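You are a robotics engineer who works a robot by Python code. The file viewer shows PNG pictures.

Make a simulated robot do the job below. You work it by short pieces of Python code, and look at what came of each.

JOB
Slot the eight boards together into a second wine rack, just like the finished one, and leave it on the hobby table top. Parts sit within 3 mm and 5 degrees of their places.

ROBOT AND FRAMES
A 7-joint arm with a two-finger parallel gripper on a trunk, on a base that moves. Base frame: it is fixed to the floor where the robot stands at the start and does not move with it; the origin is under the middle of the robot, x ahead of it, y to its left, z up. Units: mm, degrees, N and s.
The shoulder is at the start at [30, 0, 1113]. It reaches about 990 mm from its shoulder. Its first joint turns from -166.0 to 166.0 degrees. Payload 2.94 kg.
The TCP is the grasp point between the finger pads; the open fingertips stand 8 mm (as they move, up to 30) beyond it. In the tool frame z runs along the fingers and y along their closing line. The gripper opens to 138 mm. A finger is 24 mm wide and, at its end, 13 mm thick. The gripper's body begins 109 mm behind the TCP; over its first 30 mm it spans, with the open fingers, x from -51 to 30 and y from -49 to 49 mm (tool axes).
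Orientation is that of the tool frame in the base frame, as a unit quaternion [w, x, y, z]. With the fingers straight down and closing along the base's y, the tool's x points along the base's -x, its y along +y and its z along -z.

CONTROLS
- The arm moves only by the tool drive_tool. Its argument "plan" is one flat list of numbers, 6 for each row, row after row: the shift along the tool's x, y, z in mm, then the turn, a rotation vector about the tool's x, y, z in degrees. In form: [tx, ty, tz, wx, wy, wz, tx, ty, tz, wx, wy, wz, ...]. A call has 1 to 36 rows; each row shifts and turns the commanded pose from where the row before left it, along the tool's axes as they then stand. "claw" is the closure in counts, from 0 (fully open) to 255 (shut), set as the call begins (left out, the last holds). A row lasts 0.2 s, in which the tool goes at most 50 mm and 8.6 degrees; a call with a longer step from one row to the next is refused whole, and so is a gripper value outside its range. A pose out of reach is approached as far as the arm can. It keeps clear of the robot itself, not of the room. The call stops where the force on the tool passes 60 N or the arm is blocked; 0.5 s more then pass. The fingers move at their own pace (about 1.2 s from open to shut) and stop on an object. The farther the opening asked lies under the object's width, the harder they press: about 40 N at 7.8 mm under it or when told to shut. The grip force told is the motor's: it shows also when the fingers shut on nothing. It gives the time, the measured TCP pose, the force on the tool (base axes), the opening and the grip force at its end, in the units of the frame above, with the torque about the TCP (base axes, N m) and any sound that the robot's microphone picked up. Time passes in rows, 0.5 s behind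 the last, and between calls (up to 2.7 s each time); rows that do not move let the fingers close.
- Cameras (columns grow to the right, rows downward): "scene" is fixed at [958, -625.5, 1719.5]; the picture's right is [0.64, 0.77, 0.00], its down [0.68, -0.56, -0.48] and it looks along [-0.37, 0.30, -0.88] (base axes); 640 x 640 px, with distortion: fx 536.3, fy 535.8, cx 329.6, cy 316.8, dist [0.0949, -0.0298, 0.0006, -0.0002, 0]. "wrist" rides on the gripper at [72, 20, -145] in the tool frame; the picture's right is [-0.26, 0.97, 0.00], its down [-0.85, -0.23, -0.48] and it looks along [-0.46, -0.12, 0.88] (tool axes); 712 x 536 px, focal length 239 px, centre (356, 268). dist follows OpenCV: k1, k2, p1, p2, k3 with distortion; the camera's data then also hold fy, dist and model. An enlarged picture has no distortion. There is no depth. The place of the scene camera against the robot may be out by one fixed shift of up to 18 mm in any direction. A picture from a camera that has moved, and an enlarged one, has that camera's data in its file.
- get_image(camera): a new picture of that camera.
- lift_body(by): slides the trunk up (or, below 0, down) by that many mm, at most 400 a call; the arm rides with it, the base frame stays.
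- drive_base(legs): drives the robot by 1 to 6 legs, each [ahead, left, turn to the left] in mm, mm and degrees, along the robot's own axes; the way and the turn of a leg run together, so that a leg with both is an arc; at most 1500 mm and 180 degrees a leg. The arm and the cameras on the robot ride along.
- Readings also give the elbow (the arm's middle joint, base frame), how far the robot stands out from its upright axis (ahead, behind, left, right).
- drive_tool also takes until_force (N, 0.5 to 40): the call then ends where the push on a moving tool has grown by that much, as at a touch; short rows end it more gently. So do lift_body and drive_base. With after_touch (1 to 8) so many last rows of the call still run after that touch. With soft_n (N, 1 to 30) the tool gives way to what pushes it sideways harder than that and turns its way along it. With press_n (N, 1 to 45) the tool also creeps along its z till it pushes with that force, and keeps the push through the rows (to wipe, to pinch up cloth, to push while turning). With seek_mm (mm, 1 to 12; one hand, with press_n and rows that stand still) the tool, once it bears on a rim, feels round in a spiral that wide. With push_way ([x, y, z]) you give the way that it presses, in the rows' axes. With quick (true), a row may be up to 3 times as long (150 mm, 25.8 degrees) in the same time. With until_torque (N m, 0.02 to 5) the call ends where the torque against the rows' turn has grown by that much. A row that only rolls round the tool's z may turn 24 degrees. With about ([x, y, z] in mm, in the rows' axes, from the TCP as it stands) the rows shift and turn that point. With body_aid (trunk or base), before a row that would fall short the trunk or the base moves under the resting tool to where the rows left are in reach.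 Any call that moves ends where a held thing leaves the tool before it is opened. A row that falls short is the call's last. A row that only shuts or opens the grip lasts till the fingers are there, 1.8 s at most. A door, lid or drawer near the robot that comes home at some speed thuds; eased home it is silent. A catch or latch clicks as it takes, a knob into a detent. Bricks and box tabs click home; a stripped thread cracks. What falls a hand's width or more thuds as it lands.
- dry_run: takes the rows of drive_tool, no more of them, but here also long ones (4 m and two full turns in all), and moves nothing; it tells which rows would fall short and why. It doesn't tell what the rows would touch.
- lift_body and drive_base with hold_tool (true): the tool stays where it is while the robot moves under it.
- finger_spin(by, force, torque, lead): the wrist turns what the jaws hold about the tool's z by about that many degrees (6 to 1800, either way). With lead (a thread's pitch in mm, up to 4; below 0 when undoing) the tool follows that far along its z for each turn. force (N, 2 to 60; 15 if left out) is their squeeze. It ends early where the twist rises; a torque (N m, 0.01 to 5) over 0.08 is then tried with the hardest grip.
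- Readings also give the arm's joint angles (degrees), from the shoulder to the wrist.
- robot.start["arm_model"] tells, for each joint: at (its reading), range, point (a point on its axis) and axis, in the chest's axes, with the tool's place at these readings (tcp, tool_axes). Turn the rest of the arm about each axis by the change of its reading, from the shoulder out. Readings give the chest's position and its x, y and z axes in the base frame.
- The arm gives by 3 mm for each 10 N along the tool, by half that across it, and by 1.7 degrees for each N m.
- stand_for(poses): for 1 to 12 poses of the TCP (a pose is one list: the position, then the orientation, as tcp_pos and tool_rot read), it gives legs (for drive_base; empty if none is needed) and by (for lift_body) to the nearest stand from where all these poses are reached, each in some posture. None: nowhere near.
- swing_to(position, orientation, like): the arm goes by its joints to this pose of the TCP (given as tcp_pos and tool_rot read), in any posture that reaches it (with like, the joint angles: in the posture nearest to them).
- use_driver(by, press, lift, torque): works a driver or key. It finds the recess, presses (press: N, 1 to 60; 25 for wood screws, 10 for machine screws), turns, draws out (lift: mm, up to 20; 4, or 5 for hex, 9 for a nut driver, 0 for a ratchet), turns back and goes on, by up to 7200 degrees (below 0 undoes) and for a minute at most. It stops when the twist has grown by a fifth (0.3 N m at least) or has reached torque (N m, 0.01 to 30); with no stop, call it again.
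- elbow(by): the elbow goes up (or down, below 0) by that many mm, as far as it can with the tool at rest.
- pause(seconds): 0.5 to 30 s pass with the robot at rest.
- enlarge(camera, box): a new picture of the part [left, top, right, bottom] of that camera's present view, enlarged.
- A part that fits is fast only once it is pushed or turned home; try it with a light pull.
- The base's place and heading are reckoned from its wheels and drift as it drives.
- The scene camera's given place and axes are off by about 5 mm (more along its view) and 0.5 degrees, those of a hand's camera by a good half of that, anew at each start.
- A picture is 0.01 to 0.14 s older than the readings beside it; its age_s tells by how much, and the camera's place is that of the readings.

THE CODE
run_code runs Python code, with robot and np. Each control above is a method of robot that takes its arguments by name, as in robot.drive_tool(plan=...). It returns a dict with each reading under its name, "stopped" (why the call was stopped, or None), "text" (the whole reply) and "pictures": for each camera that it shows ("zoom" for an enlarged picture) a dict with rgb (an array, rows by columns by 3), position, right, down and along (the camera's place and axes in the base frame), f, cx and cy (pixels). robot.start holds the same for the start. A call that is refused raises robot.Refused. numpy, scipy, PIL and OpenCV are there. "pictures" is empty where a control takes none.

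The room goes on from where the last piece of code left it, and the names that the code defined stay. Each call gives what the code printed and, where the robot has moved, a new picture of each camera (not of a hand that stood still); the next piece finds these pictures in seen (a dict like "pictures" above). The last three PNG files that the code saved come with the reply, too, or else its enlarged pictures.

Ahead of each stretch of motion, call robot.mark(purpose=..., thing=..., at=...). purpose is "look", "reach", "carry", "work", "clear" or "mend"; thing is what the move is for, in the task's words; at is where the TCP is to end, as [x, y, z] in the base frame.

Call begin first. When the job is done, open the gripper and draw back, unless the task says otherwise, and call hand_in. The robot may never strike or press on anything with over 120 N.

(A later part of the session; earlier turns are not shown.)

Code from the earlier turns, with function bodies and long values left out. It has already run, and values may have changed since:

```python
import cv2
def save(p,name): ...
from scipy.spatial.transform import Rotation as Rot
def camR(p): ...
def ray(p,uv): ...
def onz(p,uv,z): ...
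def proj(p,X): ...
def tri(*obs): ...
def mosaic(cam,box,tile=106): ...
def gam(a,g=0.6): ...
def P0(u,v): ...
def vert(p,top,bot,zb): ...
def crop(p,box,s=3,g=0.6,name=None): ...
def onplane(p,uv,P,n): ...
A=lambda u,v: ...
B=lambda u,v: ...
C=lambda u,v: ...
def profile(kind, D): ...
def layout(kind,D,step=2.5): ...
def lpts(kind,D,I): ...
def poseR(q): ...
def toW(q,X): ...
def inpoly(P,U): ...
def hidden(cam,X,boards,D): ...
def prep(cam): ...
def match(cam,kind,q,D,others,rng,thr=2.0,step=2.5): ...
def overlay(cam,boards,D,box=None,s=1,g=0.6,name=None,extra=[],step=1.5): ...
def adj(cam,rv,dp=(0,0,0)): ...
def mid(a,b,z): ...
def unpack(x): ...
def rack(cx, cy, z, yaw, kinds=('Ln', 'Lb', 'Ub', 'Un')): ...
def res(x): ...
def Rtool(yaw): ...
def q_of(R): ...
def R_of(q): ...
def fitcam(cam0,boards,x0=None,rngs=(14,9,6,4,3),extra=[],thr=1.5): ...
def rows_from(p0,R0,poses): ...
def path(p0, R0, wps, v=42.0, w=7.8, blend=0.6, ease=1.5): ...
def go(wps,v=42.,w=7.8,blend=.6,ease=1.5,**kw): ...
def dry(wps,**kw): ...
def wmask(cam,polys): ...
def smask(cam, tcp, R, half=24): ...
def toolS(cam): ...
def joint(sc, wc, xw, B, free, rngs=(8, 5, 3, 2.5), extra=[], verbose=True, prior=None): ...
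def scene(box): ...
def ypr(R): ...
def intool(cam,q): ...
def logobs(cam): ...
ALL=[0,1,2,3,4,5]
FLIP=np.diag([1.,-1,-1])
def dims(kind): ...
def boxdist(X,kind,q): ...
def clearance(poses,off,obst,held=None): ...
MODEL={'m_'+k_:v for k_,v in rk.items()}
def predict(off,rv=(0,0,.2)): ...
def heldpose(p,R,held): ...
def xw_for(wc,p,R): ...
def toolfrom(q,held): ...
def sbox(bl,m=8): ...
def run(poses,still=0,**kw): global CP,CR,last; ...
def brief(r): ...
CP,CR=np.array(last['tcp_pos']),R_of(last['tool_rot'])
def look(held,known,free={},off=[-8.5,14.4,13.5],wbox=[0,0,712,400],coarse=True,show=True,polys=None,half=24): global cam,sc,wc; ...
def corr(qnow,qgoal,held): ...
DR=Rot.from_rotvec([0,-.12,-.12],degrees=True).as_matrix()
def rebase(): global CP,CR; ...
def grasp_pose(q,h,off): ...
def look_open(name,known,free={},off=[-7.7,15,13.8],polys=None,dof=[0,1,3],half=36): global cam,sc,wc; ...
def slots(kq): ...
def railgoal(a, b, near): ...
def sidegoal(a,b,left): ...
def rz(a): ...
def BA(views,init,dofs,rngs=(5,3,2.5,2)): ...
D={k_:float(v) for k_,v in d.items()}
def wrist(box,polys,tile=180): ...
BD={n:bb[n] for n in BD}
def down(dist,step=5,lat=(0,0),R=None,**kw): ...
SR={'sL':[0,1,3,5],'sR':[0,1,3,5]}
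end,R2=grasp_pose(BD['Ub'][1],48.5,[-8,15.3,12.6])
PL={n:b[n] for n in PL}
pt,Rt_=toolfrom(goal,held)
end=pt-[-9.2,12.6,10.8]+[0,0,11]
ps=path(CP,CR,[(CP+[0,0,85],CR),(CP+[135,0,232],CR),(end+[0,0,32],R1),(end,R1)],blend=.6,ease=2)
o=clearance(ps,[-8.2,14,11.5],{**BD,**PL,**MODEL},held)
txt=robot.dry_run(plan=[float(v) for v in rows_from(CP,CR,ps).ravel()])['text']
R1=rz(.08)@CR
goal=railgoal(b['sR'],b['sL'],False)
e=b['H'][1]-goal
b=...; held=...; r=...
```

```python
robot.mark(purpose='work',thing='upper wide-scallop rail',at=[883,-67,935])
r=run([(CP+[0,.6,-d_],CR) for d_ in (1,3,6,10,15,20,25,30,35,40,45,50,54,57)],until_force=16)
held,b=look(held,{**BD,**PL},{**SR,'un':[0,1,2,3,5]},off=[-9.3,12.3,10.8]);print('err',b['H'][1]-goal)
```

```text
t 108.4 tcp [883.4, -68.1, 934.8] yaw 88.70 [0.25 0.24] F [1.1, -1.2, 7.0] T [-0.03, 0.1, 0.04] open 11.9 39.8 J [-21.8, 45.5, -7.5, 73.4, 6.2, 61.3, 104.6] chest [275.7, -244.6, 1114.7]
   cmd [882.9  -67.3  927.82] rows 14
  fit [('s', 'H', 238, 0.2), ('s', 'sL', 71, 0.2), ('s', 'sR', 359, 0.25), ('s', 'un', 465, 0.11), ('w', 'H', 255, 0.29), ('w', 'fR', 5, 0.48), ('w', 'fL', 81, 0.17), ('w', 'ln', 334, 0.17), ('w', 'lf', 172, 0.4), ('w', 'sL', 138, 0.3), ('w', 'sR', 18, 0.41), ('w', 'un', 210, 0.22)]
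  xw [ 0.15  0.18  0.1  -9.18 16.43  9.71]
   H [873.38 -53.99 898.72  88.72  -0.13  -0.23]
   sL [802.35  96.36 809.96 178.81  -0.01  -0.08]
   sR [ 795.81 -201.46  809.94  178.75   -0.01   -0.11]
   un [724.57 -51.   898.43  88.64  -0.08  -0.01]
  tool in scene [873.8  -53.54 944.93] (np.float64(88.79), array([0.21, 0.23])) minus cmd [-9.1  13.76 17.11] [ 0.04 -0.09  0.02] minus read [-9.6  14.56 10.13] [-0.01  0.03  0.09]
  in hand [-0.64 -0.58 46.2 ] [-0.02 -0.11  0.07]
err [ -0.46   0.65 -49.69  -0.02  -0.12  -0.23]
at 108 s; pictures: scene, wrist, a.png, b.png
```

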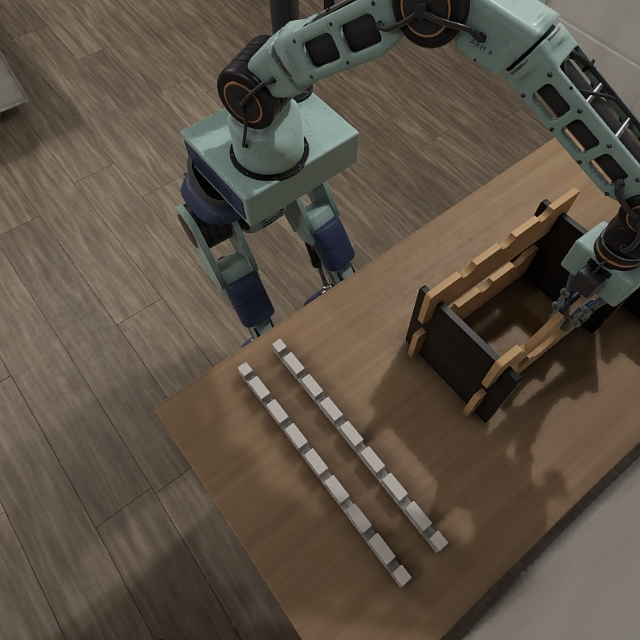

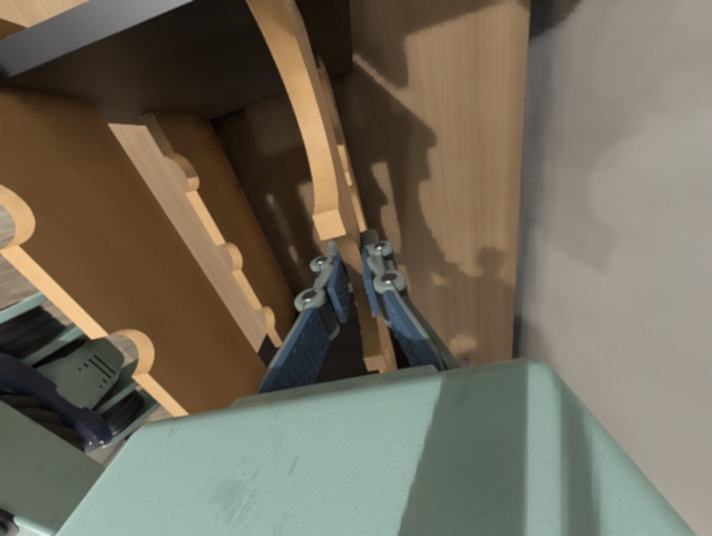

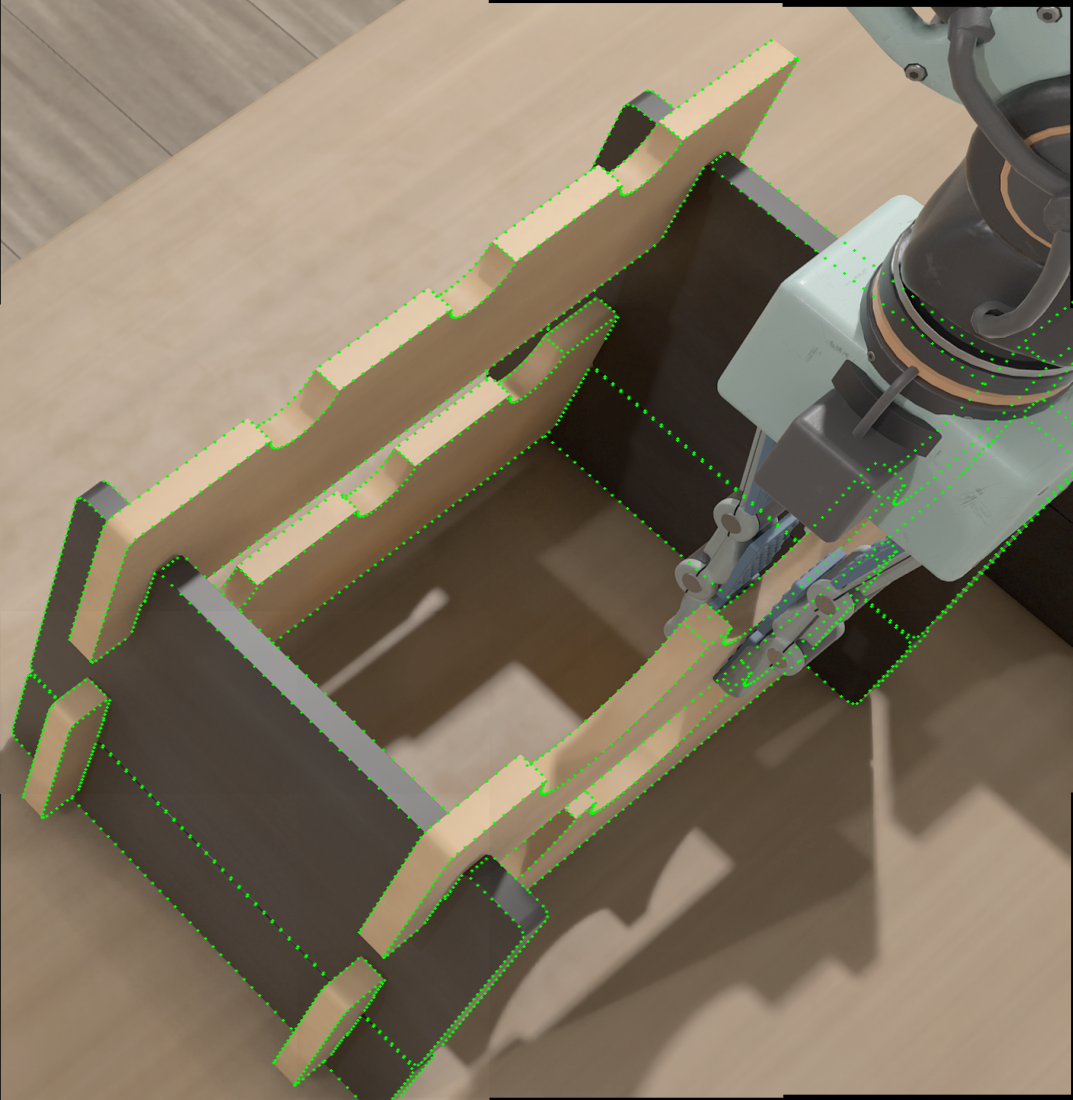

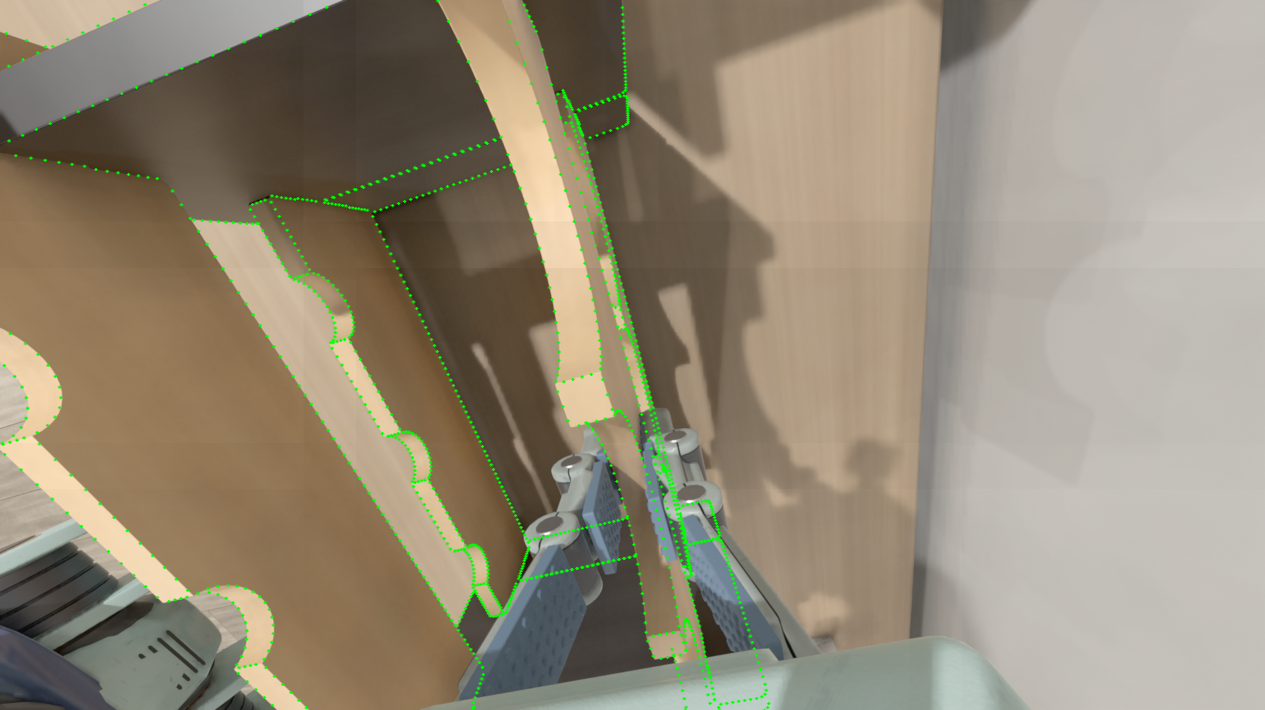

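```python
PL={n:b[n] for n in PL};PL['uf']=b['H']
robot.mark(purpose='clear',thing='second wine rack',at=[640,-70,1100])
r=run([(CP+[0,0,5],CR)],still=1,claw=150)
if r['opening']<35: r=run([],still=1)
rebase()
ps=path(CP,CR,[(CP+[0,0,135],CR),([640,-70,1100],CR)],blend=.7,ease=2)
o=clearance(ps,[-9,13,10.6],{**PL,**MODEL})
assert min(v[0] for v in o.values())>7
r=run(ps,claw=0)
p,R=predict([-7.3,12.3,10.4],(0,.12,.12))
sc=scene([385,165,640,435]);smask(sc,p,R,90)
wc=wrist([0,0,712,400],[[(235,268),(275,262),(280,300),(236,400),(180,420),(150,355),(200,295)],[(448,212),(522,222),(594,262),(590,320),(550,365),(480,365),(490,300),(448,260)]])
cam,xw,b=joint(sc,wc,xw_for(wc,p,R),PL,{},rngs=(10,6,4))
cam,xw,b=joint(sc,wc,xw,PL,{n:ALL for n in PL},rngs=(4,3,2.5))
c=np.mean([b[n][1][:2] for n in b],0);ideal=rack(c[0],c[1],750,-1.28,('Ln','Lb','Un','Ub'))
for n in ideal:
    d_=b[n][1]-ideal[n][1];d_[3]=(d_[3]+90)%180-90;print(n,b[n][0],ideal[n][0],'off',d_)
save(cv2.resize(gam(sc['rgb'],.7),None,fx=.65,fy=.65,interpolation=cv2.INTER_AREA),'a.png')
overlay(cam,list(b.values())+list(MODEL.values()),D,s=.5,name='b.png',step=3)
```

```text
t 109.4 tcp [881.4, -66.1, 934.0] yaw 88.54 [-0.08  0.08] F [-0.1, -0.2, -0.1] T [-0.04, 0.03, 0.04] open 57.2 0.0 J [-21.9, 45.3, -7.5, 73.6, 6.2, 61.4, 104.6] chest [276.2, -244.4, 1114.5]
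   cmd [882.9  -67.3  932.82] rows 2
  clearance {'uf': (12.1, 0)} rows 12
t 112.2 tcp [641.3, -73.1, 1097.8] yaw 88.87 [0.41 0.24] F [0.0, 0.6, 0.5] T [0.01, -0.04, 0.01] open 138.1 0.1 J [-31.0, 0.6, -3.6, 112.1, 0.0, 66.9, 118.3] chest [276.2, -244.4, 1114.4]
   cmd [ 640.  -70. 1100.] rows 12
  fit [('w', 'fR', 75, 0.19), ('w', 'fL', 110, 0.31), ('w', 'ln', 270, 0.27), ('w', 'lf', 426, 0.22), ('w', 'sL', 192, 0.23), ('w', 'sR', 160, 0.29), ('w', 'un', 400, 0.24), ('w', 'uf', 330, 0.21)]
  xw [ 0.1   0.1   0.05 -8.45 15.97  8.66]
  fit [('s', 'fR', 193, 0.11), ('s', 'fL', 130, 0.14), ('s', 'ln', 375, 0.12), ('s', 'lf', 329, 0.18), ('s', 'sL', 288, 0.28), ('s', 'sR', 357, 0.23), ('s', 'un', 465, 0.08), ('s', 'uf', 507, 0.17), ('w', 'fR', 75, 0.15), ('w', 'fL', 109, 0.19), ('w', 'ln', 283, 0.1), ('w', 'lf', 424, 0.17), ('w', 'sL', 185, 0.15), ('w', 'sR', 161, 0.13), ('w', 'un', 401, 0.21), ('w', 'uf', 330, 0.1)]
  xw [ 0.15  0.22  0.06 -7.68 15.59  8.99]
   fR [ 796.07 -201.92  750.03  178.69    0.09   -0.02]
   fL [802.77  96.17 749.83 178.6    0.12  -0.03]
   ln [724.93 -51.12 759.77  88.73  -0.06  -0.07]
   lf [873.75 -54.43 759.77  88.72  -0.03  -0.06]
   sL [802.52  96.27 809.85 178.69   0.02  -0.06]
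   sR [ 795.78 -201.35  809.64  178.77   -0.02   -0.12]
   un [724.74 -51.3  898.81  88.64  -0.03  -0.  ]
   uf [873.34 -54.31 898.74  88.72  -0.    -0.15]
fR foot foot off [ 0.16 -0.31  0.03 -0.03  0.09 -0.02]
fL foot foot off [ 0.21  0.06 -0.17 -0.12  0.12 -0.03]
ln Ln Ln off [ 0.18 -0.04  0.03  0.01 -0.06 -0.07]
lf Lb Lb off [ 0.02 -0.02  0.02  0.   -0.03 -0.06]
sR side side off [-0.13  0.26 -0.2   0.05 -0.02 -0.12]
sL side side off [-0.04  0.15  0.02 -0.03  0.02 -0.06]
un Un Un off [-0.01 -0.22  0.56 -0.08 -0.03 -0.  ]
uf Ub Ub off [-0.39  0.1   0.48 -0.   -0.   -0.15]
at 112 s; pictures: scene, wrist, a.png, b.png
```

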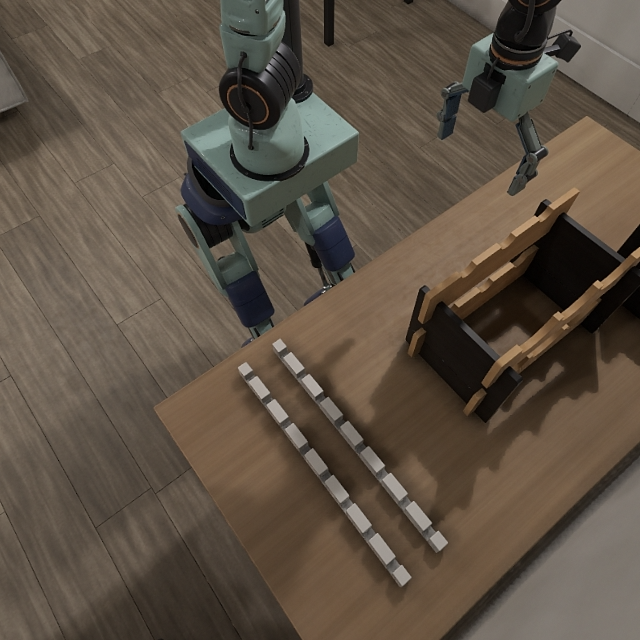

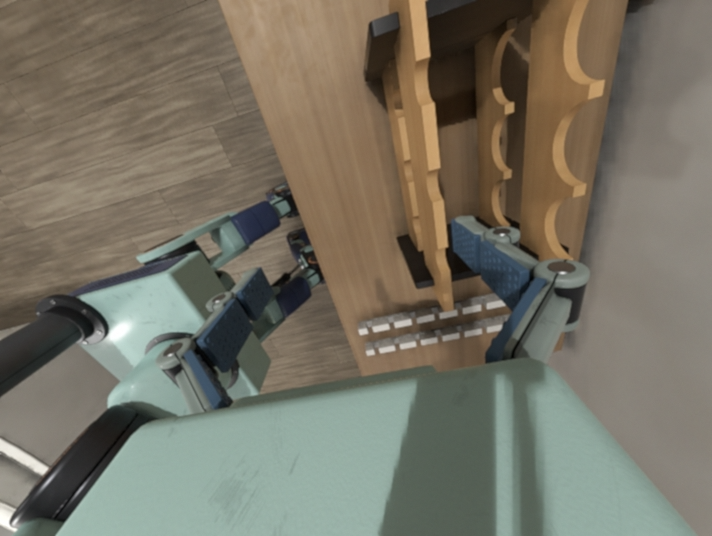

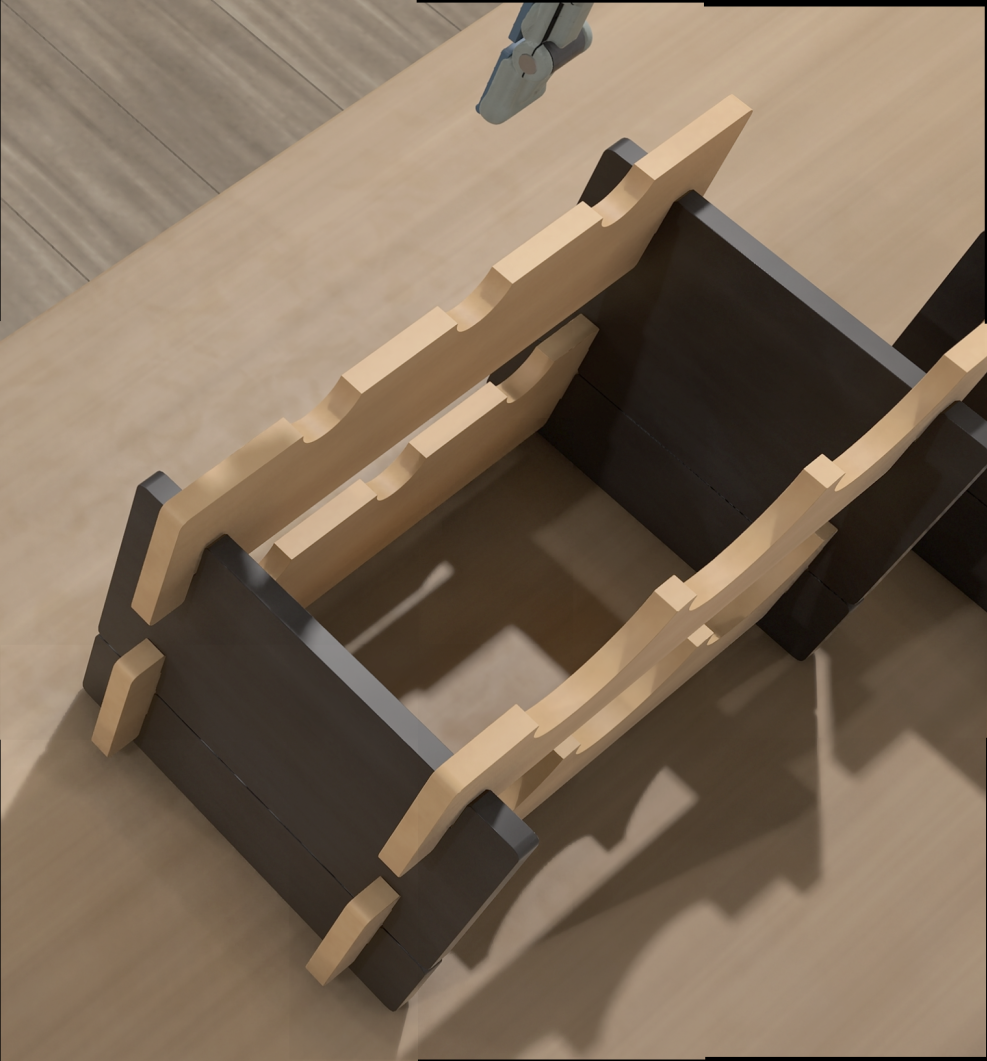

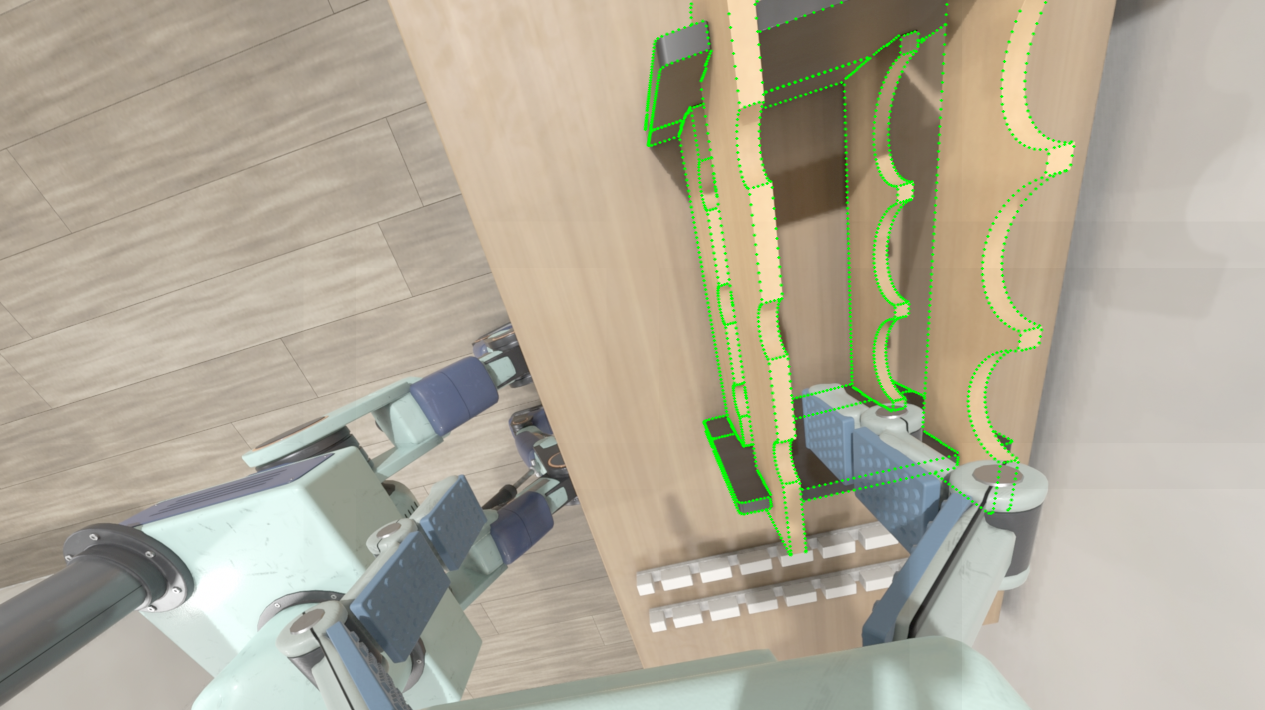

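Request:
hand_in()

```text
Handed in.
```

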